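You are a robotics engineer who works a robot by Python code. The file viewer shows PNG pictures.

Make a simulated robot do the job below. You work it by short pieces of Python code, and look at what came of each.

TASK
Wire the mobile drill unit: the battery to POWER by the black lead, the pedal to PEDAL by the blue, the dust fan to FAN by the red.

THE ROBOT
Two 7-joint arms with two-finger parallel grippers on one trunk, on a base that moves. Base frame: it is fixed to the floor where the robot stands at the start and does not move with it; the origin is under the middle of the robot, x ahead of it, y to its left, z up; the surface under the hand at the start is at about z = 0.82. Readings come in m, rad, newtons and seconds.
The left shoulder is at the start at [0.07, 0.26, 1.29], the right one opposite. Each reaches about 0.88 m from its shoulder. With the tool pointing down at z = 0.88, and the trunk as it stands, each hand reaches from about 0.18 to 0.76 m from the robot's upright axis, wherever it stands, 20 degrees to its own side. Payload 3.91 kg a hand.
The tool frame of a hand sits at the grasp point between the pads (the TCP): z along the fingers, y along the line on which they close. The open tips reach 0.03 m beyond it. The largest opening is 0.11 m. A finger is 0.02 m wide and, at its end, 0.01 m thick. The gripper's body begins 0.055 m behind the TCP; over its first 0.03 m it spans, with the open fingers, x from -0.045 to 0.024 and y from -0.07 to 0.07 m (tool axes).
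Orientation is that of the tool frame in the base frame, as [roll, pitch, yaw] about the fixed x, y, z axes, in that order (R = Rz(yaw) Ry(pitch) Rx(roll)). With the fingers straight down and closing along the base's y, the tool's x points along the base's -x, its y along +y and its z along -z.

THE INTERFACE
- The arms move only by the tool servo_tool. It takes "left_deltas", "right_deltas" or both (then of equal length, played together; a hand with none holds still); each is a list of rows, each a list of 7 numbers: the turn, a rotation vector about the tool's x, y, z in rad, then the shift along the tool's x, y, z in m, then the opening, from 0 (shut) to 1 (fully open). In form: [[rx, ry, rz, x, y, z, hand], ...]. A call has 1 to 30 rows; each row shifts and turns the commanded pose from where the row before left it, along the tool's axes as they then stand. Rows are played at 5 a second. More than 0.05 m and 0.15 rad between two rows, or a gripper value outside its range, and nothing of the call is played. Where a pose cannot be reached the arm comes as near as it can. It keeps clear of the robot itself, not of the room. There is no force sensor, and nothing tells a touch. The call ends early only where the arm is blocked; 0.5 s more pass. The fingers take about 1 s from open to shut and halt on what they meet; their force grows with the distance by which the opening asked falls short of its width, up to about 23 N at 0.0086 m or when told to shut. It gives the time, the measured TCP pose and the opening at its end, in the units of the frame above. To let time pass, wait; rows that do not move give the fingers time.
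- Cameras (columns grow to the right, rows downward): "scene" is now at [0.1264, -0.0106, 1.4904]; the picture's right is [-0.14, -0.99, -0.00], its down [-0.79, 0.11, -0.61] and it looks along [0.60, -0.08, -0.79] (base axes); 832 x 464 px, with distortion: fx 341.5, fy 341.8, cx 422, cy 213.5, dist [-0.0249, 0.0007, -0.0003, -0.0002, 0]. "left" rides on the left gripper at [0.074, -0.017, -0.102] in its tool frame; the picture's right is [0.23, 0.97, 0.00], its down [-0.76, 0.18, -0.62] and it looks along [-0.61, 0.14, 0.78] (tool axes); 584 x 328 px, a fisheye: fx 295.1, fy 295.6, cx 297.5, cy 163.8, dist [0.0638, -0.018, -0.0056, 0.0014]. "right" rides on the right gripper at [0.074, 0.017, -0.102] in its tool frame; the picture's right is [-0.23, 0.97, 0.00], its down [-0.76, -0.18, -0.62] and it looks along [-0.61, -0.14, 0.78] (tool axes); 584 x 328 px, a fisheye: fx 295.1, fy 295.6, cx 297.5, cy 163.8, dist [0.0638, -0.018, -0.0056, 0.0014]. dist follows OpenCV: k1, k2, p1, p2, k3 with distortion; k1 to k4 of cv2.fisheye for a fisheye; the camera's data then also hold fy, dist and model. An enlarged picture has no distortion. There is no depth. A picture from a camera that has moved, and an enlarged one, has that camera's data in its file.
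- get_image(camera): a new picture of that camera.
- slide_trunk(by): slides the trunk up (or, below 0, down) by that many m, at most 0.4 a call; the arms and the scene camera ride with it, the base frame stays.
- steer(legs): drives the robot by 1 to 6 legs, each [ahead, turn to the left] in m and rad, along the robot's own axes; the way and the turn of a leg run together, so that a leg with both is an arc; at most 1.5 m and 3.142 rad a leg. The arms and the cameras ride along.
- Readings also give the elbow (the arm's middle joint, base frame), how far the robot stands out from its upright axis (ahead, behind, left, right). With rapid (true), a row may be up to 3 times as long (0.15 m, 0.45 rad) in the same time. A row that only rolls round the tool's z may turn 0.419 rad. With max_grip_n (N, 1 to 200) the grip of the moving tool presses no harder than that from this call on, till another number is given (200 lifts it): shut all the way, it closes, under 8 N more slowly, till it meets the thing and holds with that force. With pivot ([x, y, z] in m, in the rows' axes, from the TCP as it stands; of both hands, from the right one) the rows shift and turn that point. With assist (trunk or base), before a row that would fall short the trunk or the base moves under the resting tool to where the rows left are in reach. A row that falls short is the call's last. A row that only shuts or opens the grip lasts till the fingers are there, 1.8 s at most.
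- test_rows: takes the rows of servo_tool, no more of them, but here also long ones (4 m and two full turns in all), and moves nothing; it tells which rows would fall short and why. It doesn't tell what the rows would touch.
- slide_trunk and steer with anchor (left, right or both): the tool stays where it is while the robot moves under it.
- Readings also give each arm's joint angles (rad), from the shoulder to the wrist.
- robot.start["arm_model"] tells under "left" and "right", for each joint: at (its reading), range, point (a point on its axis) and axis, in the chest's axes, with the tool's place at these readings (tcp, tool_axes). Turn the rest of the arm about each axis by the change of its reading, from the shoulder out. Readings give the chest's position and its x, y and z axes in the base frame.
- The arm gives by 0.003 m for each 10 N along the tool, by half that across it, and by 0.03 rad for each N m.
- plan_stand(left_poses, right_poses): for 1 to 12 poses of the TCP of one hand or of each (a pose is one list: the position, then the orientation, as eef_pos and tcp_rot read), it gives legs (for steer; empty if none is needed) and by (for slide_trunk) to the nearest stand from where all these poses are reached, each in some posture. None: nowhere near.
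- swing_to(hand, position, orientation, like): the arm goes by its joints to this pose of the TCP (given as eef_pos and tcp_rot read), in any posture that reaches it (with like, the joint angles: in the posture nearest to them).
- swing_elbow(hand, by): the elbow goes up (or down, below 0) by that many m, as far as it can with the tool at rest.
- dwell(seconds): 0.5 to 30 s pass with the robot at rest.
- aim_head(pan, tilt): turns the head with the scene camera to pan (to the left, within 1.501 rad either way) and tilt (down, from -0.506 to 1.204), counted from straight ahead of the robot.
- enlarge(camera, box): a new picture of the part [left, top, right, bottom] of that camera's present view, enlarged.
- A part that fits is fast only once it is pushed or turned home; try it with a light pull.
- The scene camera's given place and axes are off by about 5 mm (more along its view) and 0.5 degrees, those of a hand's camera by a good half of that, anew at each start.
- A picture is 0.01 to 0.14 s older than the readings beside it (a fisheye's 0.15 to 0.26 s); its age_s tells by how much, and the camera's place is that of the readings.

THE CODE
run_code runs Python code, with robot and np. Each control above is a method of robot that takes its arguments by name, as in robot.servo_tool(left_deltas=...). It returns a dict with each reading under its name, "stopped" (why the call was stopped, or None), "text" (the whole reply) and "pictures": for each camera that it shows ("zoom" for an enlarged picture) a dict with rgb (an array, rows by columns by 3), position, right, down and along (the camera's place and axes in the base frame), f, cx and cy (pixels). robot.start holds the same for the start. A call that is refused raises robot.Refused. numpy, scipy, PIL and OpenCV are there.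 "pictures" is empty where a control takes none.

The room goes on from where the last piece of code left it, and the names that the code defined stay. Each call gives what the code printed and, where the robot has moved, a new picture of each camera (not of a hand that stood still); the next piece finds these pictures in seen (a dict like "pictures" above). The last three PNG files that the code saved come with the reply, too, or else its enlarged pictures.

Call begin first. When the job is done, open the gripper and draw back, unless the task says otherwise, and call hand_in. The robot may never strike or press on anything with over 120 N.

Request:
begin()

```text
The code runs in /workdir/runs/start0.
time_s: 0.0
left_eef_pos: [0.5589, 0.1338, 1.114]
left_tcp_rot: [3.14, -0.002, -3.142]
left_grip_width: 0.11
left_joint angles: [1.871, 0.274, -1.778, 1.529, -1.459, 0.295, 2.813]
left_elbow: [0.4266, 0.3358, 1.3932]
right_eef_pos: [0.5411, -0.3257, 1.1362]
right_tcp_rot: [3.141, -0.001, 3.141]
right_grip_width: 0.1102
right_joint angles: [2.018, 0.684, -1.936, 1.682, -1.461, 0.332, 2.525]
right_elbow: [0.3563, -0.4792, 1.4146]
trunk travel left (down, up): [-0.8, 0.14]
robot x, y, heading: [0.0014, 0.0003, -0.001]
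stands out: [0.607, 0.284, 0.404, 0.556]
chest position: [0.0012, -0.0003, 1.2901]
chest axes: [[1.0, 0.0, -0.0002], [0.0, 1.0, 0.0001], [0.0002, -0.0001, 1.0]]
head pan, tilt: [-0.136, 0.916]
at 0 s; pictures: scene, right, left
```

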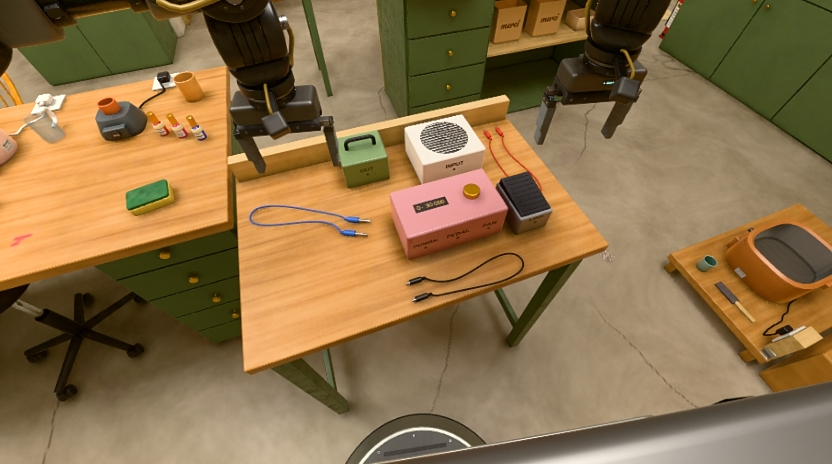

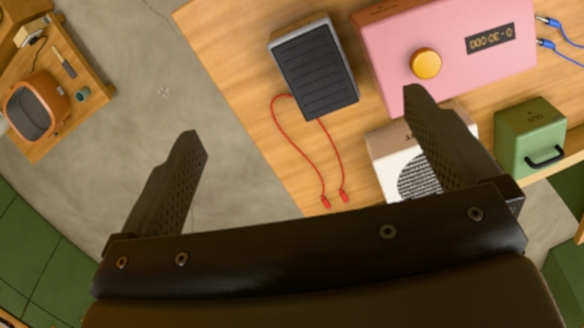

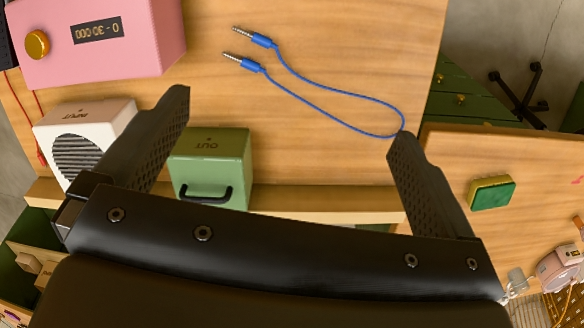

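```python
import numpy as np, cv2, json
from PIL import Image
print(robot.start.keys())
print(robot.start['arm_model'])
for k,v in robot.start['pictures'].items():
    print(k,{a:b for a,b in v.items() if a!='rgb'})
r=robot.enlarge(camera='scene',box=[320,100,570,240]); Image.fromarray(r['pictures']['zoom']['rgb']).save('a.png')
print({a:b for a,b in r['pictures']['zoom'].items() if a!='rgb'}, r['pictures']['zoom']['rgb'].shape)
r=robot.enlarge(camera='scene',box=[380,190,570,310]); Image.fromarray(r['pictures']['zoom']['rgb']).save('b.png')
r=robot.enlarge(camera='scene',box=[235,160,405,260]); Image.fromarray(r['pictures']['zoom']['rgb']).save('c.png')
```

```text
dict_keys(['stopped', 'text', 'time_s', 'left_eef_pos', 'left_tcp_rot', 'left_grip_width', 'left_joint angles', 'left_elbow', 'right_eef_pos', 'right_tcp_rot', 'right_grip_width', 'right_joint angles', 'right_elbow', 'trunk travel left (down, up)', 'robot x, y, heading', 'stands out', 'chest position', 'chest axes', 'head pan, tilt', 'pictures', 'arm_model'])
{'left': {'at': [1.87152, 0.27349, -1.77762, 1.52961, -1.45997, 0.29496, 2.81312], 'range': [[-1.15192, 2.96706], [-0.40143, 2.56563], [-2.56563, 2.56563], [0.03491, 2.51327], [-1.46608, 1.46608], [-2.00713, 2.00713], [-3.00197, 3.00197]], 'point': [[0.0697, 0.1879, 0.0001], [0.0697, 0.2603, 0.0001], [0.1741, 0.2909, 0.0325], [0.4274, 0.3333, 0.1044], [0.5369, 0.1269, 0.0888], [0.5582, 0.1342, 0.0146], [0.5582, 0.1342, -0.0404]], 'axis': [[0.0, -1.0, 0.0001], [-0.2965, 0.0001, 0.955], [-0.9195, -0.2702, -0.2854], [0.2371, 0.1977, -0.9511], [-0.9059, -0.3087, -0.29], [-0.3226, 0.9465, 0.0], [0.0007, 0.0002, 1.0]], 'slides': [False, False, False, False, False, False, False], 'tcp': [0.5581, 0.1341, -0.1754], 'tool_axes': [[-1.0, 0.0, 0.0007], [0.0, 1.0, -0.0002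], [-0.0007, -0.0002, -1.0]]}, 'right': {'at': [2.01743, 0.68347, -1.93627, 1.6825, -1.45997, 0.33144, 2.52514], 'range': [[-1.15192, 2.96706], [-0.40143, 2.56563], [-2.56563, 2.56563], [0.03491, 2.51327], [-1.46608, 1.46608], [-2.00713, 2.00713], [-3.00197, 3.00197]], 'point': [[0.0697, -0.1877, 0.0001], [0.0697, -0.26, 0.0001], [0.1491, -0.3317, 0.0382], [0.3556, -0.4765, 0.1248], [0.5197, -0.3101, 0.1107], [0.5403, -0.3247, 0.0374], [0.5403, -0.3247, -0.0176]], 'axis': [[0.0, -1.0, 0.0001], [0.4321, -0.0001, -0.9018], [0.6993, -0.6314, 0.3351], [-0.2, 0.2772, 0.9398], [0.7714, -0.5468, 0.3255], [0.5782, 0.8159, 0.0001], [0.0001, 0.0001, -1.0]], 'slides': [False, False, False, False, False, False, False], 'tcp': [0.5403, -0.3247, -0.1526], 'tool_axes': [[-1.0, 0.0001, -0.0001], [0.0001, 1.0, 0.0001], [0.0001, 0.0001, -1.0]]}}
scene {'position': array([ 0.1264, -0.0106,  1.4904]), 'right': array([-1.358e-01, -9.907e-01, -1.000e-04]), 'down': array([-0.786 ,  0.1078, -0.6087]), 'along': array([ 0.6031, -0.0826, -0.7934]), 'f': 341.5, 'cx': 422.0, 'cy': 213.5, 'fy': 341.8, 'dist': array([-0.0249,  0.0007, -0.0003, -0.0002,  0.    ]), 'model': 'radial', 'age_s': 0.042}
right {'position': array([ 0.4685, -0.308 ,  1.2391]), 'right': array([2.260e-01, 9.741e-01, 1.000e-04]), 'down': array([ 0.7616, -0.1767,  0.6235]), 'along': array([ 0.6073, -0.1408, -0.7818]), 'f': 295.1, 'cx': 297.5, 'cy': 163.8, 'fy': 295.6, 'dist': array([ 0.0638, -0.018 , -0.0056,  0.0014]), 'model': 'fisheye', 'age_s': 0.202}
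left {'position': array([0.4849, 0.1177, 1.2183]), 'right': array([-2.267e-01,  9.739e-01, -2.000e-04]), 'down': array([0.7621, 0.1774, 0.6227]), 'along': array([ 0.6066,  0.141 , -0.7824]), 'f': 295.1, 'cx': 297.5, 'cy': 163.8, 'fy': 295.6, 'dist': array([ 0.0638, -0.018 , -0.0056,  0.0014]), 'model': 'fisheye', 'age_s': 0.192}
{'position': array([ 0.1264, -0.0106,  1.4904]), 'right': array([-1.358e-01, -9.907e-01, -1.000e-04]), 'down': array([-0.786 ,  0.1078, -0.6087]), 'along': array([ 0.6031, -0.0826, -0.7934]), 'f': 1117.7, 'cx': 339.7, 'cy': 373.6, 'age_s': 0.042} (461, 832, 3)
at 0 s; pictures: a.png, b.png, c.png
```

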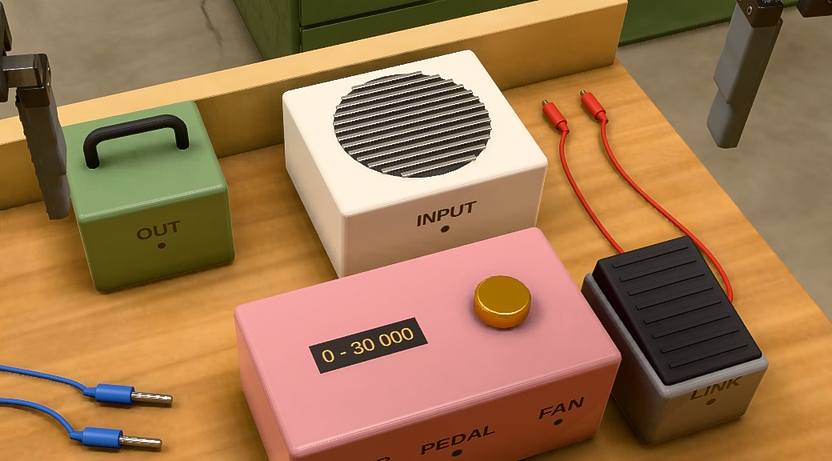

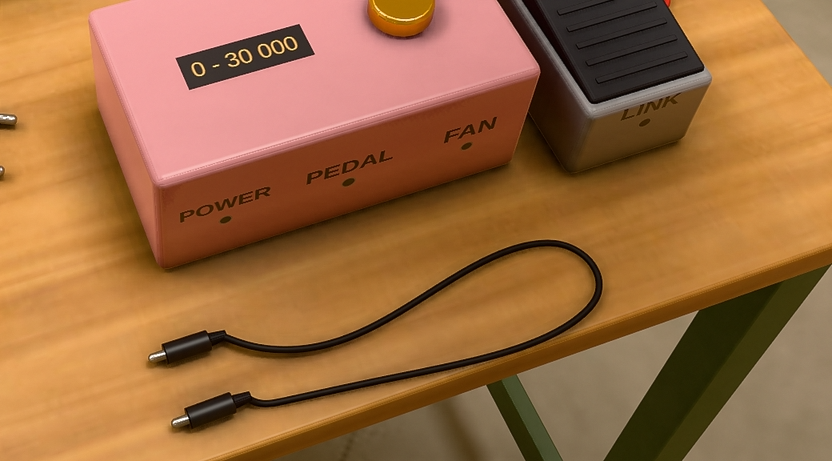

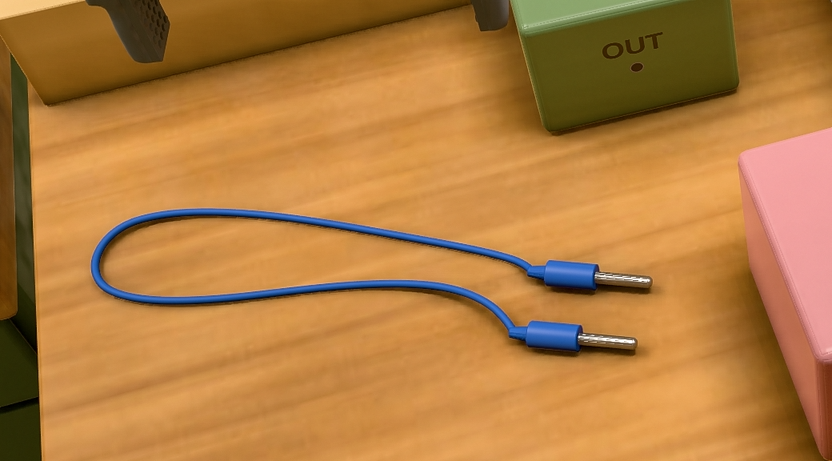

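```python
from scipy.spatial.transform import Rotation as Rot
def ray(p,uv):
    u,v=uv
    f=p['f']; fy=p.get('fy',f)
    m=p.get('model',None)
    if m is None or 'dist' not in p:
        x=(u-p['cx'])/f; y=(v-p['cy'])/fy
    else:
        K=np.array([[f,0,p['cx']],[0,fy,p['cy']],[0,0,1.]])
        pts=np.array([[[u,v]]],float)
        if m=='fisheye': x,y=cv2.fisheye.undistortPoints(pts,K,np.array(p['dist'],float))[0,0]
        else: x,y=cv2.undistortPoints(pts,K,np.array(p['dist'],float))[0,0]
    d=x*np.array(p['right'])+y*np.array(p['down'])+np.array(p['along'])
    return np.array(p['position'],float),d/np.linalg.norm(d)
def onz(p,uv,z):
    o,d=ray(p,uv); return o+d*(z-o[2])/d[2]
def onplane(p,uv,p0,n):
    o,d=ray(p,uv); return o+d*np.dot(np.array(p0)-o,n)/np.dot(d,n)
def tri(*obs):
    A=np.zeros((3,3));b=np.zeros(3);rs=[]
    for p,uv in obs:
        o,d=ray(p,uv); M=np.eye(3)-np.outer(d,d); A+=M;b+=M@o; rs.append((o,M))
    X=np.linalg.solve(A,b)
    return X,[round(float(np.linalg.norm(M@(X-o))),4) for o,M in rs]
def proj(p,X):
    X=np.array(X,float)-p['position']
    c=np.array([X@p['right'],X@p['down'],X@p['along']])
    f=p['f']; fy=p.get('fy',f); m=p.get('model',None)
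    K=np.array([[f,0,p['cx']],[0,fy,p['cy']],[0,0,1.]])
    if m is None or 'dist' not in p:
        return np.array([f*c[0]/c[2]+p['cx'],fy*c[1]/c[2]+p['cy']])
    if m=='fisheye':
        return cv2.fisheye.projectPoints(c.reshape(1,1,3),np.zeros(3),np.zeros(3),K,np.array(p['dist'],float))[0][0,0]
    return cv2.projectPoints(c.reshape(1,3),np.zeros(3),np.zeros(3),K,np.array(p['dist'],float))[0][0,0]
def zoom(cam,box,name=None):
    r=robot.enlarge(camera=cam,box=[int(b) for b in box]); p=r['pictures']['zoom']
    if name: Image.fromarray(p['rgb']).save(name)
    return p
np.set_printoptions(precision=4,suppress=True)
S=robot.start['pictures']
za=zoom('scene',[320,100,570,240]); zb=zoom('scene',[380,190,570,310]); zc=zoom('scene',[235,160,405,260])
for n,p,uv in [('unit FL bottom',zb,(165,268)),('unit FR bottom',zb,(511,166)),('pedal FL',zb,(572,173)),('pedal FR',zb,(683,138)),
  ('bat FL',za,(101,294)),('bat FR',za,(234,262)),('blk1 tip',zb,(149,359)),('blk1 back',zb,(224,336)),('blk2 tip',zb,(172,424)),('blk2 back',zb,(250,398)),
  ('blue1 tip',zc,(652,283)),('blue1 back',zc,(530,271)),('blue2 tip',zc,(637,345)),('blue2 back',zc,(510,332)),
  ('red1 tip',za,(544,99)),('red1 back',za,(565,133)),('red2 tip',za,(582,91)),('red2 back',za,(604,122)),
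  ('table FL',S['scene'],(245,371)),('table FR',S['scene'],(607,247)),('table BR',za,(617,60))]:
    print(n,onz(p,uv,0.82))
print('blue1 tip',tri((zc,(652,283)),(S['left'],(233,28))))
print('blue2 tip',tri((zc,(637,345)),(S['left'],(223,53))))
print('blue2 tip',tri((zc,(652,283)),(S['left'],(223,53))))
print('OUT',tri((zc,(637,67)),(S['left'],(208,139))))
print('knob',tri((za,(502,296)),(S['left'],(34,44)),(S['right'],(426,63))))
```

```text
unit FL bottom [ 0.5092 -0.0354  0.82  ]
unit FR bottom [ 0.5518 -0.2563  0.82  ]
pedal FL [ 0.5416 -0.2922  0.82  ]
pedal FR [ 0.5578 -0.3695  0.82  ]
bat FL [0.7414 0.0978 0.82  ]
bat FR [ 0.7619 -0.0103  0.82  ]
blk1 tip [ 0.4527 -0.0199  0.82  ]
blk1 back [ 0.4611 -0.0634  0.82  ]
blk2 tip [ 0.4129 -0.0281  0.82  ]
blk2 back [ 0.422  -0.0723  0.82  ]
blue1 tip [0.6285 0.046  0.82  ]
blue1 back [0.6453 0.1102 0.82  ]
blue2 tip [0.5899 0.0554 0.82  ]
blue2 back [0.607  0.1204 0.82  ]
red1 tip [ 0.9296 -0.3127  0.82  ]
red1 back [ 0.8803 -0.3198  0.82  ]
red2 tip [ 0.9361 -0.3509  0.82  ]
red2 back [ 0.8903 -0.359   0.82  ]
table FL [0.3178 0.2927 0.82  ]
table FR [ 0.4808 -0.492   0.82  ]
table BR [ 0.9769 -0.3967  0.82  ]
blue1 tip (array([0.5799, 0.0514, 0.8749]), [0.012, 0.012])
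blue2 tip (array([0.6284, 0.0489, 0.7824]), [0.0149, 0.0149])
blue2 tip (array([0.6236, 0.0454, 0.8266]), [0.0, 0.0])
OUT (array([0.7406, 0.0433, 0.8688]), [0.0, 0.0])
knob (array([ 0.603 , -0.1868,  0.9261]), [0.0022, 0.0007, 0.0017])
at 0 s; pictures: 005_zoom.png, 006_zoom.png, 007_zoom.png
```

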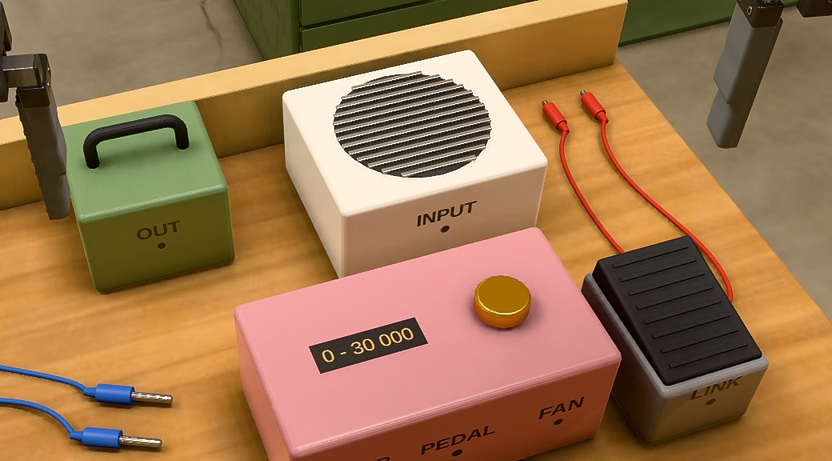

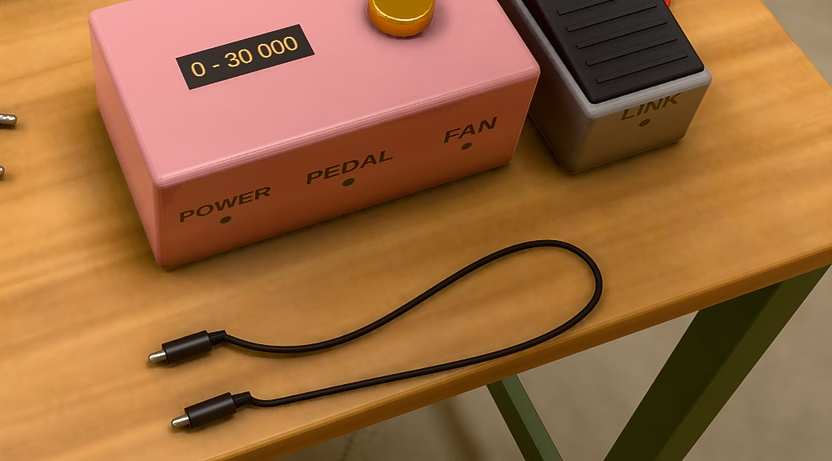

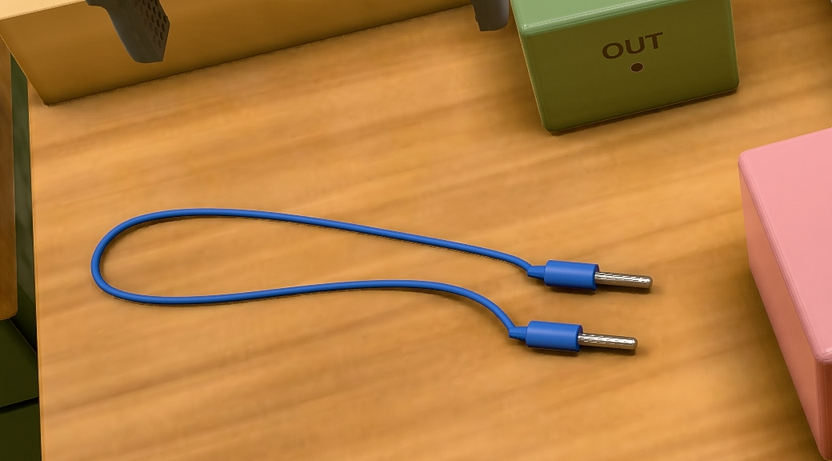

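```python
th=np.arctan2(0.0426,0.2209); U=np.array([np.cos(th),np.sin(th),0]); V=np.array([-np.sin(th),np.cos(th),0]); Z=np.array([0,0,1.])
print(np.degrees(th))
pu=onz(zb,(165,268),0.82)
for n,uv in [('topFL',(160,184)),('topFR',(539,68)),('POWER',(225,219.5)),('PEDAL',(348.5,182.5)),('FAN',(467,146))]:
    print(n,onplane(zb,uv,pu,U))
pp=onz(zb,(572,173),0.82)
print('LINK',onplane(zb,(644.5,123),pp,U))
for n,uv in [('BL',(237,310)),('BR',(538,229))]: print(n,onz(za,uv,0.912))
print('fan top FL',tri((za,(343,215)),(S['left'],(136,100))), tri((za,(343,215)),(S['right'],(457,102))))
print('fan top FR',tri((za,(546,163)),(S['left'],(33,127))), tri((za,(546,163)),(S['right'],(364,136))))
print('INPUT',tri((za,(445,229)),(S['left'],(84,108))))
ST={k:v for k,v in robot.start.items()}
def upd(r):
    for k,v in r.items():
        if k not in('pictures',): ST[k]=v
    if r.get('stopped'): print('STOPPED:',r['stopped'])
    return r
def pose(h):
    return np.array(ST[h+'_eef_pos'],float),Rot.from_euler('xyz',ST[h+'_tcp_rot']).as_matrix()
def Rtool(yaw,tilt=0,roll=0):
    # yaw: heading of tool -x (deg); tilt: fingers lean forward (deg)
    R0=np.array([[-1,0,0],[0,1,0],[0,0,-1.]])
    return Rot.from_euler('z',yaw,degrees=True).as_matrix()@Rot.from_euler('x',roll,degrees=True).as_matrix()@Rot.from_euler('y',-tilt,degrees=True).as_matrix()@R0
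print(Rtool(0,20))
G={'left':1.0,'right':1.0}
def mkrows(p0,R0,p1,R1,g,step=0.04,astep=0.12,n=None):
    rv=Rot.from_matrix(R0.T@R1).as_rotvec()
    if n is None: n=max(1,int(np.ceil(max(np.linalg.norm(p1-p0)/step,np.linalg.norm(rv)/astep))))
    rows=[];R=R0.copy();dR=Rot.from_rotvec(rv/n).as_matrix()
    for i in range(n):
        rows.append([float(a) for a in list(rv/n)+list(R.T@(p1-p0)/n)+[g]]); R=R@dR
    return rows
def plan(h,wps,g=None,step=0.04,astep=0.12):
    p,R=pose(h); rows=[]
    for p1,R1 in wps:
        p1=np.array(p1,float); R1=R if R1 is None else R1
        rows+=mkrows(p,R,p1,R1,G[h] if g is None else g,step,astep); p,R=p1,R1
    return rows,p,R
def go(h,wps,g=None,step=0.04,astep=0.12,quiet=False,**kw):
    if g is not None: G[h]=g
    rows,p,R=plan(h,wps,None,step,astep)
    for i in range(0,len(rows),30):
        r=upd(robot.servo_tool(**{h+'_deltas':rows[i:i+30]},**kw))
        if r.get('stopped'): print(r['text']); break
    pm,Rm=pose(h)
    if not quiet: print(h,'at',pm,'err mm',(pm-p)*1000,'ang',np.degrees(Rot.from_matrix(Rm@R.T).as_rotvec()).round(2),'w',ST[h+'_grip_width'],'q',ST[h+'_joint angles'])
    return r
def test(h,wps,step=0.04,astep=0.12):
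    p,R=pose(h); rows=[]
    rows,p,R=plan(h,wps,None,step,astep)
    r=robot.test_rows(**{h+'_deltas':rows[:30]}); print(len(rows),r['text'])
    return r
r=test('left',[([0.45,0.12,1.05],Rtool(11,20))]); print(r.keys())
```

```text
10.915346559805087
topFL [ 0.5092 -0.0352  0.9094]
topFR [ 0.5514 -0.2538  0.9187]
POWER [ 0.5162 -0.0716  0.8546]
PEDAL [ 0.5306 -0.1463  0.8559]
FAN [ 0.5449 -0.2204  0.8583]
LINK [ 0.5493 -0.3319  0.8547]
BL [ 0.6298 -0.0088  0.912 ]
BR [ 0.6773 -0.231   0.912 ]
fan top FL (array([ 0.7088, -0.0805,  0.8851]), [0.0249, 0.0249]) (array([ 0.7123, -0.1049,  0.8806]), [0.0232, 0.0232])
fan top FR (array([ 0.7572, -0.2589,  0.899 ]), [0.0013, 0.0013]) (array([ 0.717 , -0.2585,  0.9139]), [0.0206, 0.0206])
INPUT (array([ 0.739 , -0.1781,  0.8527]), [0.0037, 0.0037])
[[-0.9397  0.      0.342 ]
 [ 0.      1.      0.    ]
 [-0.342   0.     -0.9397]]
4 left hand would fall short: row 1, 2, 3, 4 (row 1: joint 5, 7 at its end (1 is at the shoulder); short by 0.004 m and 0.017 rad; another posture of the arm reaches the last pose; with assist the robot looks for a place from which the rows are in reach)
dict_keys(['stopped', 'text', 'left hand would fall short', 'pictures'])
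at 0 s; pictures: scene
```

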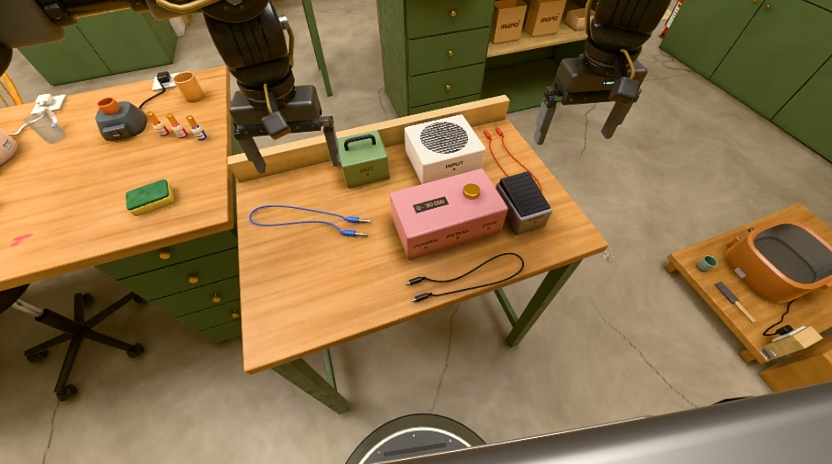

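```python
from scipy.optimize import least_squares
AM=robot.start['arm_model']
def rodr(a,t):
    K=np.array([[0,-a[2],a[1]],[a[2],0,-a[0]],[-a[1],a[0],0]]); return np.eye(3)+np.sin(t)*K+(1-np.cos(t))*K@K
AMn={h:{k:np.array(v,float) for k,v in AM[h].items()} for h in AM}
for h in AMn: AMn[h]['axis']/=np.linalg.norm(AMn[h]['axis'],axis=1)[:,None]
def fk(h,q,full=False):
    m=AMn[h]; R=np.eye(3); t=np.zeros(3); pts=[];axs=[]
    for i in range(7):
        pts.append(R@m['point'][i]+t); axs.append(R@m['axis'][i])
        Ri=rodr(m['axis'][i],q[i]-m['at'][i]); ti=m['point'][i]-Ri@m['point'][i]
        t=R@ti+t; R=R@Ri
    p=R@m['tcp']+t; Rt=R@m['tool_axes'].T
    return (p,Rt,np.array(pts),np.array(axs)) if full else (p,Rt)
def chest(): return np.array(ST['chest position'],float),np.array(ST['chest axes'],float).T
def ik(h,p,R,q0,ch=None,it=60,center=0.3):
    c,C=chest() if ch is None else ch
    pc=C.T@(np.array(p)-c); Rc=C.T@R
    lo,hi=AMn[h]['range'].T; q=np.array(q0,float); mid=(lo+hi)/2; half=(hi-lo)/2
    for k in range(it):
        pp,RR,pts,axs=fk(h,q,True)
        e=np.r_[pc-pp,0.3*Rot.from_matrix(Rc@RR.T).as_rotvec()]
        J=np.vstack([np.cross(axs,pp-pts).T,0.3*axs.T])
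        Ji=J.T@np.linalg.inv(J@J.T+1e-4*np.eye(6))
        dq=Ji@e
        if k<it-10:
            g=-(np.exp(-(hi-q)/0.25)-np.exp(-(q-lo)/0.25))*center
            dq+=(np.eye(7)-Ji@J)@g
        s=np.abs(dq).max()
        if s>0.4: dq*=0.4/s
        q=np.clip(q+dq,lo,hi)
    return q,np.linalg.norm(e),np.minimum(q-lo,hi-q)
rng=np.random.default_rng(0)
def iks(h,p,R,ch=None,n=14):
    lo,hi=AMn[h]['range'].T; out=[]
    for i in range(n):
        q,e,m=ik(h,p,R,rng.uniform(lo,hi) if i else ST[h+'_joint angles'],ch)
        if e<1e-3 and not any(np.abs(q-o[0]).max()<0.3 for o in out): out.append((q,m.min()))
    return sorted(out,key=lambda o:-o[1])
def show(h,name,p,R,ch=None):
    c,C=chest() if ch is None else ch
    o=iks(h,p,R,ch)
    print(h,name,'NONE' if not o else '')
    for q,m in o[:3]: print('    ',q.round(2),'m %.2f'%m,'elbow',(C@fk(h,q,True)[2][3]+c).round(2))
import time; t0=time.time()
for h in ['left','right']:
    show(h,'blackpick',[0.44,-0.05,0.85],Rtool(101,20))
    show(h,'bluepick',[0.61,0.09,0.85],Rtool(-105,20))
    show(h,'OUT',[0.71,0.04,0.89],Rtool(11,20))
    show(h,'POWER',[0.49,-0.07,0.88],Rtool(11,20))
    show(h,'LINK',[0.52,-0.33,0.88],Rtool(11,20))
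    show(h,'INPUT',[0.72,-0.18,0.88],Rtool(11,20))
print(time.time()-t0)
```

```text
left blackpick NONE
left bluepick 
     [ 1.38  0.14 -1.99  0.91 -0.9   0.4   0.63] m 0.54 elbow [0.44 0.28 1.2 ]
     [ 0.77 -0.23  0.44  0.82 -1.08 -1.73 -0.9 ] m 0.17 elbow [0.35 0.19 1.04]
     [ 0.67 -0.28  0.06  1.04  0.43 -1.78 -2.12] m 0.12 elbow [0.32 0.16 1.02]
left OUT 
     [ 0.89 -0.18 -0.49  0.78 -0.25 -1.37  0.94] m 0.22 elbow [0.38 0.18 1.08]
     [ 0.85 -0.25 -0.44  0.78  0.24 -1.37  0.45] m 0.15 elbow [0.36 0.15 1.07]
     [ 1.37 -0.32 -2.22  0.31 -0.98  0.18  2.62] m 0.08 elbow [0.41 0.12 1.2 ]
left POWER 
     [ 0.57 -0.15 -1.13  1.49  0.5  -1.81  0.82] m 0.20 elbow [0.28 0.18 0.99]
     [ 0.47 -0.25 -0.69  1.46 -0.71 -1.82  1.6 ] m 0.15 elbow [0.25 0.15 0.98]
     [ 0.47 -0.33 -0.53  1.38 -1.13 -1.87  1.88] m 0.07 elbow [0.26 0.12 0.99]
left LINK NONE
left INPUT NONE
right blackpick 
     [ 1.31  0.33 -1.89  1.73 -0.88 -0.16  1.11] m 0.59 elbow [ 0.42 -0.35  1.19]
     [ 0.2  -0.2  -0.37  1.76  0.58 -2.01 -1.89] m 0.00 elbow [ 0.17 -0.18  0.93]
right bluepick NONE
right OUT 
     [ 1.   -0.32 -0.45  0.5  -0.24 -1.17  0.59] m 0.08 elbow [ 0.38 -0.13  1.12]
right POWER 
     [ 0.24 -0.04 -0.49  1.88 -0.12 -1.77  0.42] m 0.24 elbow [ 0.19 -0.23  0.93]
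     [ 0.35  0.09 -0.81  1.86  0.56 -1.79  0.09] m 0.22 elbow [ 0.22 -0.27  0.94]
     [ 1.35  0.22 -1.84  1.8  -1.23 -0.63  2.92] m 0.08 elbow [ 0.44 -0.31  1.2 ]
right LINK 
     [ 1.32  0.9  -1.8   1.85 -0.91 -0.48  2.19] m 0.56 elbow [ 0.32 -0.54  1.22]
     [ 0.25 -0.09  0.33  1.89  0.04 -1.79 -0.55] m 0.21 elbow [ 0.19 -0.24  0.93]
     [ 0.23  0.03  0.11  1.88  0.49 -1.81 -0.77] m 0.20 elbow [ 0.19 -0.28  0.93]
right INPUT 
     [ 1.37  0.2  -1.8   0.81 -0.92 -0.11  2.  ] m 0.54 elbow [ 0.44 -0.31  1.21]
     [ 0.86  0.07 -0.24  0.86 -0.81 -1.24  0.78] m 0.47 elbow [ 0.38 -0.28  1.07]
     [ 0.93 -0.33  0.38  0.78  0.98 -1.07 -1.25] m 0.07 elbow [ 0.38 -0.15  1.1 ]
4.929714918136597
at 0 s; pictures: none, as the robot has not moved
```

```python
def T(u,v,z): return u*U+v*V+z*Z
def mkch(u,v,hd,z=1.29): return T(u,v,z),Rot.from_euler('z',hd,degrees=True).as_matrix()
q0={'right':[1.32,0.6,-1.8,1.5,-0.9,-0.3,2.0],'left':[1.32,0.6,-1.8,1.5,-0.9,-0.3,2.0]}
def ev(h,poses,ch):
    out=[]
    for p,R in poses:
        q,e,m=ik(h,p,R,q0[h],ch,it=40)
        out.append('%5.2f(j%d)'%(m.min(),m.argmin()+1) if e<1e-3 else '  --     ')
    return ' '.join(out)
tl=15
blk=[(T(.44,-.125,.85),Rtool(101,tl)),(T(.40,-.125,.85),Rtool(101,tl)),(T(.70,-.098,.89),Rtool(11,tl)),(T(.45,-.168,.88),Rtool(11,tl)),(T(.45,-.168,1.0),Rtool(11,tl))]
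blu=[(T(.64,-.035,.85),Rtool(-105,tl)),(T(.60,-.035,.85),Rtool(-105,tl)),(T(.44,-.244,.88),Rtool(11,tl)),(T(.42,-.43,.88),Rtool(11,tl)),(T(.42,-.43,1.0),Rtool(11,tl))]
red=[(T(.83,-.48,.85),Rtool(11,tl)),(T(.83,-.52,.85),Rtool(11,tl)),(T(.66,-.315,.88),Rtool(11,tl)),(T(.45,-.32,.88),Rtool(11,tl)),(T(.45,-.32,1.05),Rtool(11,tl))]
print('black R')
for u in [0,0.06]:
  for v in [0,0.1,0.2]:
    for hd in [0,11,25]: print(u,v,hd,ev('right',blk,mkch(u,v,hd)))
print('blue L')
for u in [0,0.06]:
  for v in [-0.4,-0.5,-0.6]:
    for hd in [0,11,25]: print(u,v,hd,ev('left',blu,mkch(u,v,hd)))
print('red R')
for u in [0.05,0.1]:
  for v in [-0.05,-0.15,-0.25]:
    for hd in [0,11]: print(u,v,hd,ev('right',red,mkch(u,v,hd)))
```

```text
black R
0 0 0  0.54(j5)  0.53(j5)   --       0.05(j7)   --     
0 0 11  0.55(j5)  0.54(j4)  0.36(j2)   --        --     
0 0 25  0.46(j4)  0.34(j4)  0.35(j5)   --        --     
0 0.1 0  0.55(j5)  0.55(j5)  0.02(j3)  0.29(j7)  0.05(j7)
0 0.1 11  0.56(j5)  0.50(j4)  0.42(j5)  0.17(j7)   --     
0 0.1 25  0.44(j4)  0.33(j4)  0.41(j5)  0.09(j7)   --     
0 0.2 0  0.55(j5)  0.55(j5)  0.17(j3)  0.46(j5)  0.37(j7)
0 0.2 11  0.56(j5)  0.56(j4)  0.47(j5)  0.46(j5)  0.30(j4)
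0 0.2 25  0.53(j4)  0.41(j4)  0.47(j5)  0.34(j4)  0.12(j4)
0.06 0 0  0.53(j5)  0.52(j5)  0.19(j2)   --        --     
0.06 0 11  0.48(j4)  0.36(j4)  0.33(j5)   --        --     
0.06 0 25  0.29(j4)  0.19(j4)  0.26(j7)   --        --     
0.06 0.1 0  0.54(j5)  0.48(j4)  0.40(j5)  0.11(j7)   --     
0.06 0.1 11  0.44(j4)  0.33(j4)  0.39(j5)   --        --     
0.06 0.1 25  0.27(j4)  0.18(j4)  0.38(j5)   --        --     
0.06 0.2 0  0.55(j5)  0.53(j4)  0.45(j5)  0.44(j5)  0.25(j7)
0.06 0.2 11  0.50(j4)  0.39(j4)  0.45(j5)  0.31(j4)  0.08(j4)
0.06 0.2 25  0.36(j4)  0.27(j4)  0.45(j5)  0.19(j4)   --     
blue L
0 -0.4 0  0.47(j5)  0.48(j5)   --        --        --     
0 -0.4 11  0.12(j3)  0.45(j3)   --        --        --     
0 -0.4 25   --        --       0.05(j7)   --        --     
0 -0.5 0  0.21(j3)  0.45(j5)  0.00(j7)   --        --     
0 -0.5 11   --       0.16(j3)  0.09(j7)   --        --     
0 -0.5 25   --        --       0.26(j7)   --        --     
0 -0.6 0   --       0.03(j3)  0.33(j4)   --        --     
0 -0.6 11   --        --       0.44(j5)   --        --     
0 -0.6 25   --        --       0.45(j5)  0.00(j7)   --     
0.06 -0.4 0  0.49(j5)  0.50(j5)   --        --        --     
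0.06 -0.4 11  0.47(j5)  0.48(j5)   --        --        --     
0.06 -0.4 25  0.04(j3)  0.42(j3)   --        --        --     
0.06 -0.5 0  0.45(j5)  0.46(j5)   --        --        --     
0.06 -0.5 11  0.36(j3)  0.45(j5)   --        --        --     
0.06 -0.5 25   --       0.10(j3)  0.07(j7)   --        --     
0.06 -0.6 0  0.19(j3)  0.44(j5)  0.17(j4)   --        --     
0.06 -0.6 11   --       0.17(j3)  0.27(j4)   --        --     
0.06 -0.6 25   --        --       0.43(j5)   --        --     
red R
0.05 -0.05 0   --        --       0.43(j5)  0.15(j7)   --     
0.05 -0.05 11   --        --       0.43(j5)  0.02(j7)   --     
0.05 -0.15 0   --        --       0.37(j5)   --        --     
0.05 -0.15 11   --        --       0.36(j5)   --        --     
0.05 -0.25 0   --        --       0.20(j2)   --        --     
0.05 -0.25 11   --        --       0.29(j5)   --        --     
0.1 -0.05 0   --        --       0.42(j5)   --        --     
0.1 -0.05 11   --        --       0.41(j5)   --        --     
0.1 -0.15 0   --        --       0.34(j5)   --        --     
0.1 -0.15 11  0.38(j3)  0.26(j3)  0.27(j7)   --        --     
0.1 -0.25 0   --        --       0.27(j5)   --        --     
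0.1 -0.25 11  0.38(j4)  0.40(j4)  0.18(j7)   --        --
at 0 s; pictures: none, as the robot has not moved
```

```python
FL=np.diag([-1,-1,1.])
def Rf(yaw,tilt=0,roll=0): return Rtool(yaw,tilt,roll)@FL
q0={'right':[1.32,0.6,-1.8,1.5,-0.9,-0.3,-1.0],'left':[1.32,0.6,-1.8,1.5,-0.9,-0.3,-1.0]}
def ev(h,poses,ch):
    out=[]
    for p,R in poses:
        best=None
        for q7 in [-2.3,-0.8,1]:
            q,e,m=ik(h,p,R,q0[h][:6]+[q7],ch,it=35)
            if e<1e-3 and (best is None or m.min()>best[1].min()): best=(q,m)
        out.append('%5.2f(j%d q7 %4.1f q6 %4.1f)'%(best[1].min(),best[1].argmin()+1,best[0][6],best[0][5]) if best else '  --                      ')
    return ' '.join(out)
tl=25
blk=[(T(.40,-.125,.85),Rf(101,tl)),(T(.70,-.098,.89),Rf(11,tl)),(T(.45,-.168,.88),Rf(11,tl)),(T(.45,-.168,1.0),Rf(11,tl))]
blu=[(T(.64,-.035,.85),Rf(-105,tl)),(T(.44,-.244,.88),Rf(11,tl)),(T(.42,-.43,.88),Rf(11,tl)),(T(.42,-.43,1.0),Rf(11,tl))]
red=[(T(.83,-.52,.85),Rf(11,tl)),(T(.66,-.315,.88),Rf(11,tl)),(T(.45,-.32,.88),Rf(11,tl)),(T(.45,-.32,1.05),Rf(11,tl))]
for nm,ps in [('blk',blk),('blu',blu),('red',red)]:
  for h in ['right','left']:
    print(nm,h)
    for u,v,hd in [(0,0,0),(0.03,0,11),(0.03,-0.15,11),(0.09,-0.2,11)]:
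        print('  ',u,v,hd,ev(h,ps,mkch(u,v,hd)))
```

```text
blk right
   0 0 0  0.67(j5 q7 -2.0 q6 -0.2)  0.17(j2 q7 -1.7 q6 -0.8)  0.39(j5 q7 -0.1 q6 -0.7)  0.37(j4 q7  0.2 q6 -0.5)
   0.03 0 11  0.45(j4 q7 -2.0 q6 -0.4)  0.52(j5 q7 -0.6 q6 -0.4)  0.29(j5 q7  0.4 q6 -0.8)  0.08(j4 q7  0.6 q6 -0.6)
   0.03 -0.15 11  0.62(j2 q7 -1.7 q6 -0.4)  0.17(j2 q7 -1.2 q6 -0.8)  0.22(j2 q7  0.6 q6 -0.6)  0.19(j2 q7  0.7 q6 -0.4)
   0.09 -0.2 11  0.46(j2 q7 -1.5 q6 -0.6)  0.11(j2 q7 -0.9 q6 -0.9)  0.00(j2 q7  0.8 q6 -0.6)   --                      
blk left
   0 0 0   --                        0.28(j2 q7 -1.1 q6 -0.8)  0.04(j2 q7  0.4 q6 -0.4)  0.02(j2 q7  0.6 q6 -0.1)
   0.03 0 11   --                        0.05(j2 q7 -1.8 q6 -1.1)   --                         --                      
   0.03 -0.15 11  0.01(j2 q7  1.9 q6  0.1)  0.43(j2 q7 -0.6 q6 -0.4)  0.15(j2 q7  0.6 q6 -0.6)  0.12(j2 q7  0.7 q6 -0.3)
   0.09 -0.2 11  0.08(j2 q7  2.2 q6 -0.0)  0.46(j5 q7 -0.4 q6 -0.5)  0.09(j2 q7  0.9 q6 -0.7)  0.06(j2 q7  1.1 q6 -0.4)
blu right
   0 0 0   --                        0.45(j5 q7 -0.3 q6 -0.8)  0.55(j4 q7 -1.1 q6 -0.6)  0.35(j4 q7 -0.7 q6 -0.4)
   0.03 0 11   --                        0.25(j4 q7  0.0 q6 -0.9)  0.34(j4 q7 -1.1 q6 -0.7)  0.11(j4 q7 -0.7 q6 -0.5)
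   0.03 -0.15 11   --                        0.24(j5 q7  0.6 q6 -0.7)  0.19(j4 q7 -0.2 q6 -1.0)   --                      
   0.09 -0.2 11   --                        0.08(j2 q7  1.0 q6 -0.7)   --                         --                      
blu left
   0 0 0  0.38(j3 q7 -2.5 q6  0.7)   --                         --                         --                      
   0.03 0 11  0.13(j3 q7 -2.3 q6  0.9)   --                         --                         --                      
   0.03 -0.15 11  0.32(j3 q7 -2.6 q6  0.7)   --                         --                         --                      
   0.09 -0.2 11  0.40(j7 q7 -2.6 q6  0.4)   --                         --                         --                      
red right
   0 0 0   --                        0.66(j3 q7 -1.0 q6 -0.2)  0.54(j4 q7 -0.6 q6 -0.7)  0.28(j4 q7 -0.3 q6 -0.4)
   0.03 0 11   --                        0.66(j5 q7 -0.8 q6 -0.4)  0.30(j4 q7 -0.6 q6 -0.9)   --                      
   0.03 -0.15 11   --                        0.54(j5 q7 -0.5 q6 -0.5)  0.29(j5 q7  0.3 q6 -0.9)  0.02(j4 q7  0.6 q6 -0.5)
   0.09 -0.2 11  0.67(j4 q7 -1.2 q6 -0.1)  0.44(j5 q7 -0.2 q6 -0.6)  0.15(j5 q7  1.0 q6 -0.8)   --                      
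red left
   0 0 0   --                         --                         --                         --                      
   0.03 0 11   --                         --                         --                         --                      
   0.03 -0.15 11   --                         --                         --                         --                      
   0.09 -0.2 11   --                        0.10(j2 q7 -0.7 q6 -0.9)   --                         --
at 0 s; pictures: none, as the robot has not moved
```

```python
r=upd(robot.steer(legs=[[0,0.16]])); print(r['text'])
def eul(R): return [float(a) for a in Rot.from_matrix(R).as_euler('xyz')]
def swing(h,p,R,like=None):
    q,e,m=ik(h,p,R,like if like is not None else ST[h+'_joint angles'])
    print('ik',q.round(2),e,m.min())
    r=upd(robot.swing_to(hand=h,position=[float(a) for a in p],orientation=eul(R),like=[float(a) for a in q]))
    pm,Rm=pose(h)
    print(h,'at',pm,'err mm',(pm-p)*1000,'ang',np.degrees(Rot.from_matrix(Rm@R.T).as_rotvec()).round(2),'q',ST[h+'_joint angles'])
    return r
r=swing('right',T(0.5,-0.30,1.08),Rf(11,10),q0['right']); print(r['text'])
```

```text
time_s: 1.7
left_eef_pos: [0.5305, 0.2185, 1.1145]
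left_tcp_rot: [3.141, -0.002, -2.985]
left_grip_width: 0.11
left_joint angles: [1.871, 0.272, -1.777, 1.529, -1.461, 0.295, 2.813]
left_elbow: [0.3714, 0.3939, 1.3943]
right_eef_pos: [0.585, -0.2378, 1.1365]
right_tcp_rot: [3.14, 0.0, -2.986]
right_grip_width: 0.1102
right_joint angles: [2.016, 0.682, -1.936, 1.682, -1.461, 0.332, 2.525]
right_elbow: [0.426, -0.4161, 1.4145]
trunk travel left (down, up): [-0.8, 0.14]
robot x, y, heading: [0.0019, 0.0005, 0.154]
stands out: [0.607, 0.284, 0.403, 0.557]
chest position: [0.0005, -0.0015, 1.2903]
chest axes: [[0.9879, 0.1551, 0.0], [-0.1551, 0.9879, 0.0009], [0.0001, -0.0009, 1.0]]
head pan, tilt: [-0.136, 0.916]
ik [ 2.06  0.67 -2.14  2.04 -1.13  0.06 -0.3 ] 3.518423655995259e-16 0.33945596410860257
right at [ 0.5479 -0.2002  1.0798] err mm [ 0.1385 -0.3068 -0.2   ] ang [-0.02 -0.03  0.11] q [2.037, 0.686, -2.103, 2.035, -1.159, 0.052, -0.307]
time_s: 5.3
left_eef_pos: [0.5317, 0.2187, 1.114]
left_tcp_rot: [3.141, -0.002, -2.985]
left_grip_width: 0.11
left_joint angles: [1.871, 0.272, -1.777, 1.529, -1.461, 0.295, 2.813]
left_elbow: [0.3714, 0.3939, 1.3943]
right_eef_pos: [0.5479, -0.2002, 1.0798]
right_tcp_rot: [-3.142, -0.175, 0.194]
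right_grip_width: 0.1102
right_joint angles: [2.037, 0.686, -2.103, 2.035, -1.159, 0.052, -0.307]
right_elbow: [0.4226, -0.4181, 1.4165]
trunk travel left (down, up): [-0.8, 0.14]
robot x, y, heading: [0.0019, 0.0005, 0.154]
stands out: [0.607, 0.284, 0.403, 0.557]
chest position: [0.0001, -0.0005, 1.2893]
chest axes: [[0.9879, 0.155, -0.0001], [-0.155, 0.9879, 0.0002], [0.0002, -0.0002, 1.0]]
head pan, tilt: [-0.136, 0.916]
at 5 s; pictures: scene, right, left
```

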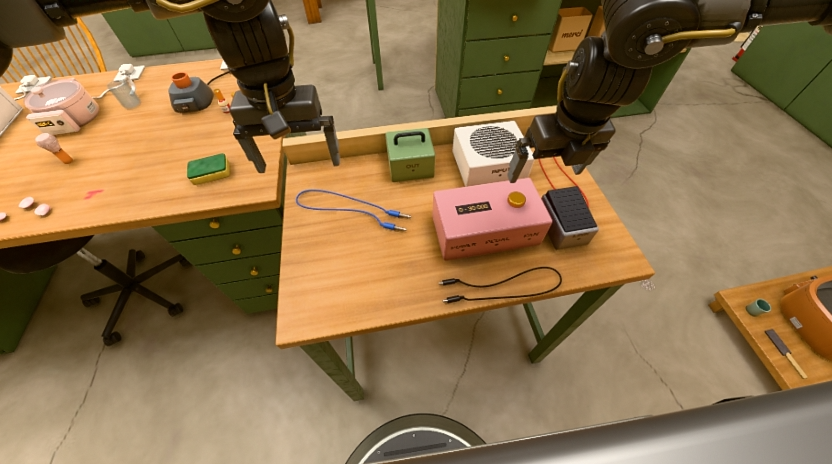

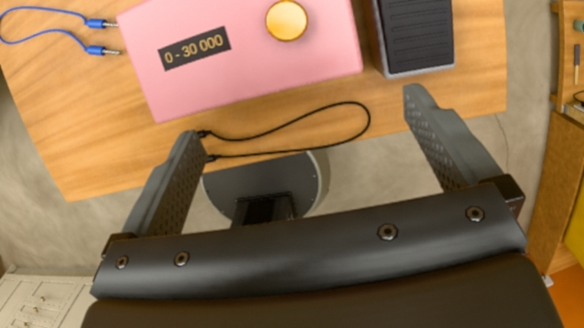

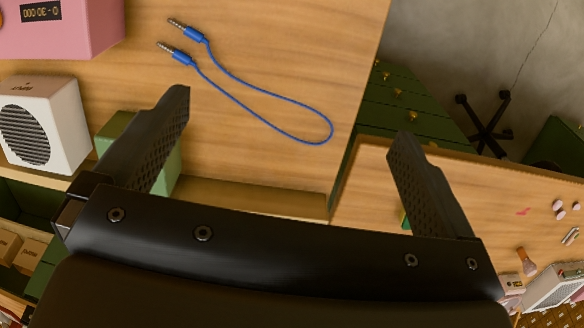

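```python
r=swing('left',T(0.47,0.10,1.02),Rtool(-79,30),[1.38,0.14,-1.99,0.91,-0.9,0.4,0.63])
r=go('right',[(T(0.47,-0.13,1.02),Rf(11,25))],g=0.12)
r=go('right',[(T(0.47,-0.13,1.02),Rf(11,25))],g=0.12)
print(r['text'])
def img(cam):
    r=robot.get_image(camera=cam); return r['pictures'][cam]
def zat(cam,X,name=None,mag=6,P=None):
    P=img(cam) if P is None else P
    c=proj(P,X); H,W=P['rgb'].shape[:2]; w=W/mag; h=H/mag
    l=np.clip(c[0]-w/2,0,W-w); t=np.clip(c[1]-h/2,0,H-h)
    return zoom(cam,[round(l),round(t),round(l+w),round(t+h)],name)
p,R=pose('right')
z1=zat('left',p-0.03*R[:,2],'a.png',mag=2.5); print({a:b for a,b in z1.items() if a!='rgb'},z1['rgb'].shape)
z2=zat('left',p+0.015*R[:,2],'b.png',mag=6)
z3=zat('scene',p,'c.png',mag=4)
```

```text
ik [ 1.63  0.66 -1.82  2.05 -0.85  0.03  1.41] 2.762155201030306e-16 0.466240690210888
left at [0.4428 0.1875 1.0203] err mm [0.2391 0.3107 0.3   ] ang [ 0.02  0.08 -0.03] q [1.588, 0.656, -1.78, 2.037, -0.873, 0.016, 1.391]
right at [ 0.486  -0.0377  1.0197] err mm [-0.1134  0.9496 -0.3   ] ang [0.12 0.1  0.01] w 0.0129 q [1.861, 0.187, -2.065, 2.196, -1.201, -0.421, 0.36]
right at [ 0.4861 -0.0382  1.0204] err mm [-0.0134  0.4496  0.4   ] ang [ 0.07  0.09 -0.02] w 0.0129 q [1.864, 0.19, -2.065, 2.199, -1.201, -0.419, 0.36]
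time_s: 9.9
left_eef_pos: [0.443, 0.1875, 1.0203]
left_tcp_rot: [-3.138, 0.521, 1.765]
left_grip_width: 0.11
left_joint angles: [1.604, 0.658, -1.775, 2.042, -0.881, 0.028, 1.407]
left_elbow: [0.3098, 0.5188, 1.2966]
right_eef_pos: [0.4861, -0.0382, 1.0204]
right_tcp_rot: [-3.14, -0.435, 0.191]
right_grip_width: 0.0129
right_joint angles: [1.864, 0.19, -2.065, 2.199, -1.201, -0.419, 0.36]
right_elbow: [0.4787, -0.2355, 1.3886]
right joints allow a turn about the tool's z of: [2.618, -3.316]
trunk travel left (down, up): [-0.8, 0.14]
robot x, y, heading: [0.0019, 0.0005, 0.154]
stands out: [0.537, 0.284, 0.538, 0.384]
chest position: [0.0003, 0.0015, 1.2914]
chest axes: [[0.9879, 0.155, -0.0002], [-0.155, 0.9879, -0.0001], [0.0002, 0.0002, 1.0]]
head pan, tilt: [-0.136, 0.916]
{'position': array([0.404 , 0.296 , 1.0718]), 'right': array([ 0.9178,  0.38  , -0.1152]), 'down': array([ 0.2436, -0.3095,  0.9192]), 'along': array([ 0.3137, -0.8717, -0.3765]), 'f': 627.6, 'cx': 438.3, 'cy': 72.4, 'age_s': 0.189} (584, 584, 3)
at 10 s; pictures: scene, right, left, a.png, b.png, c.png
```

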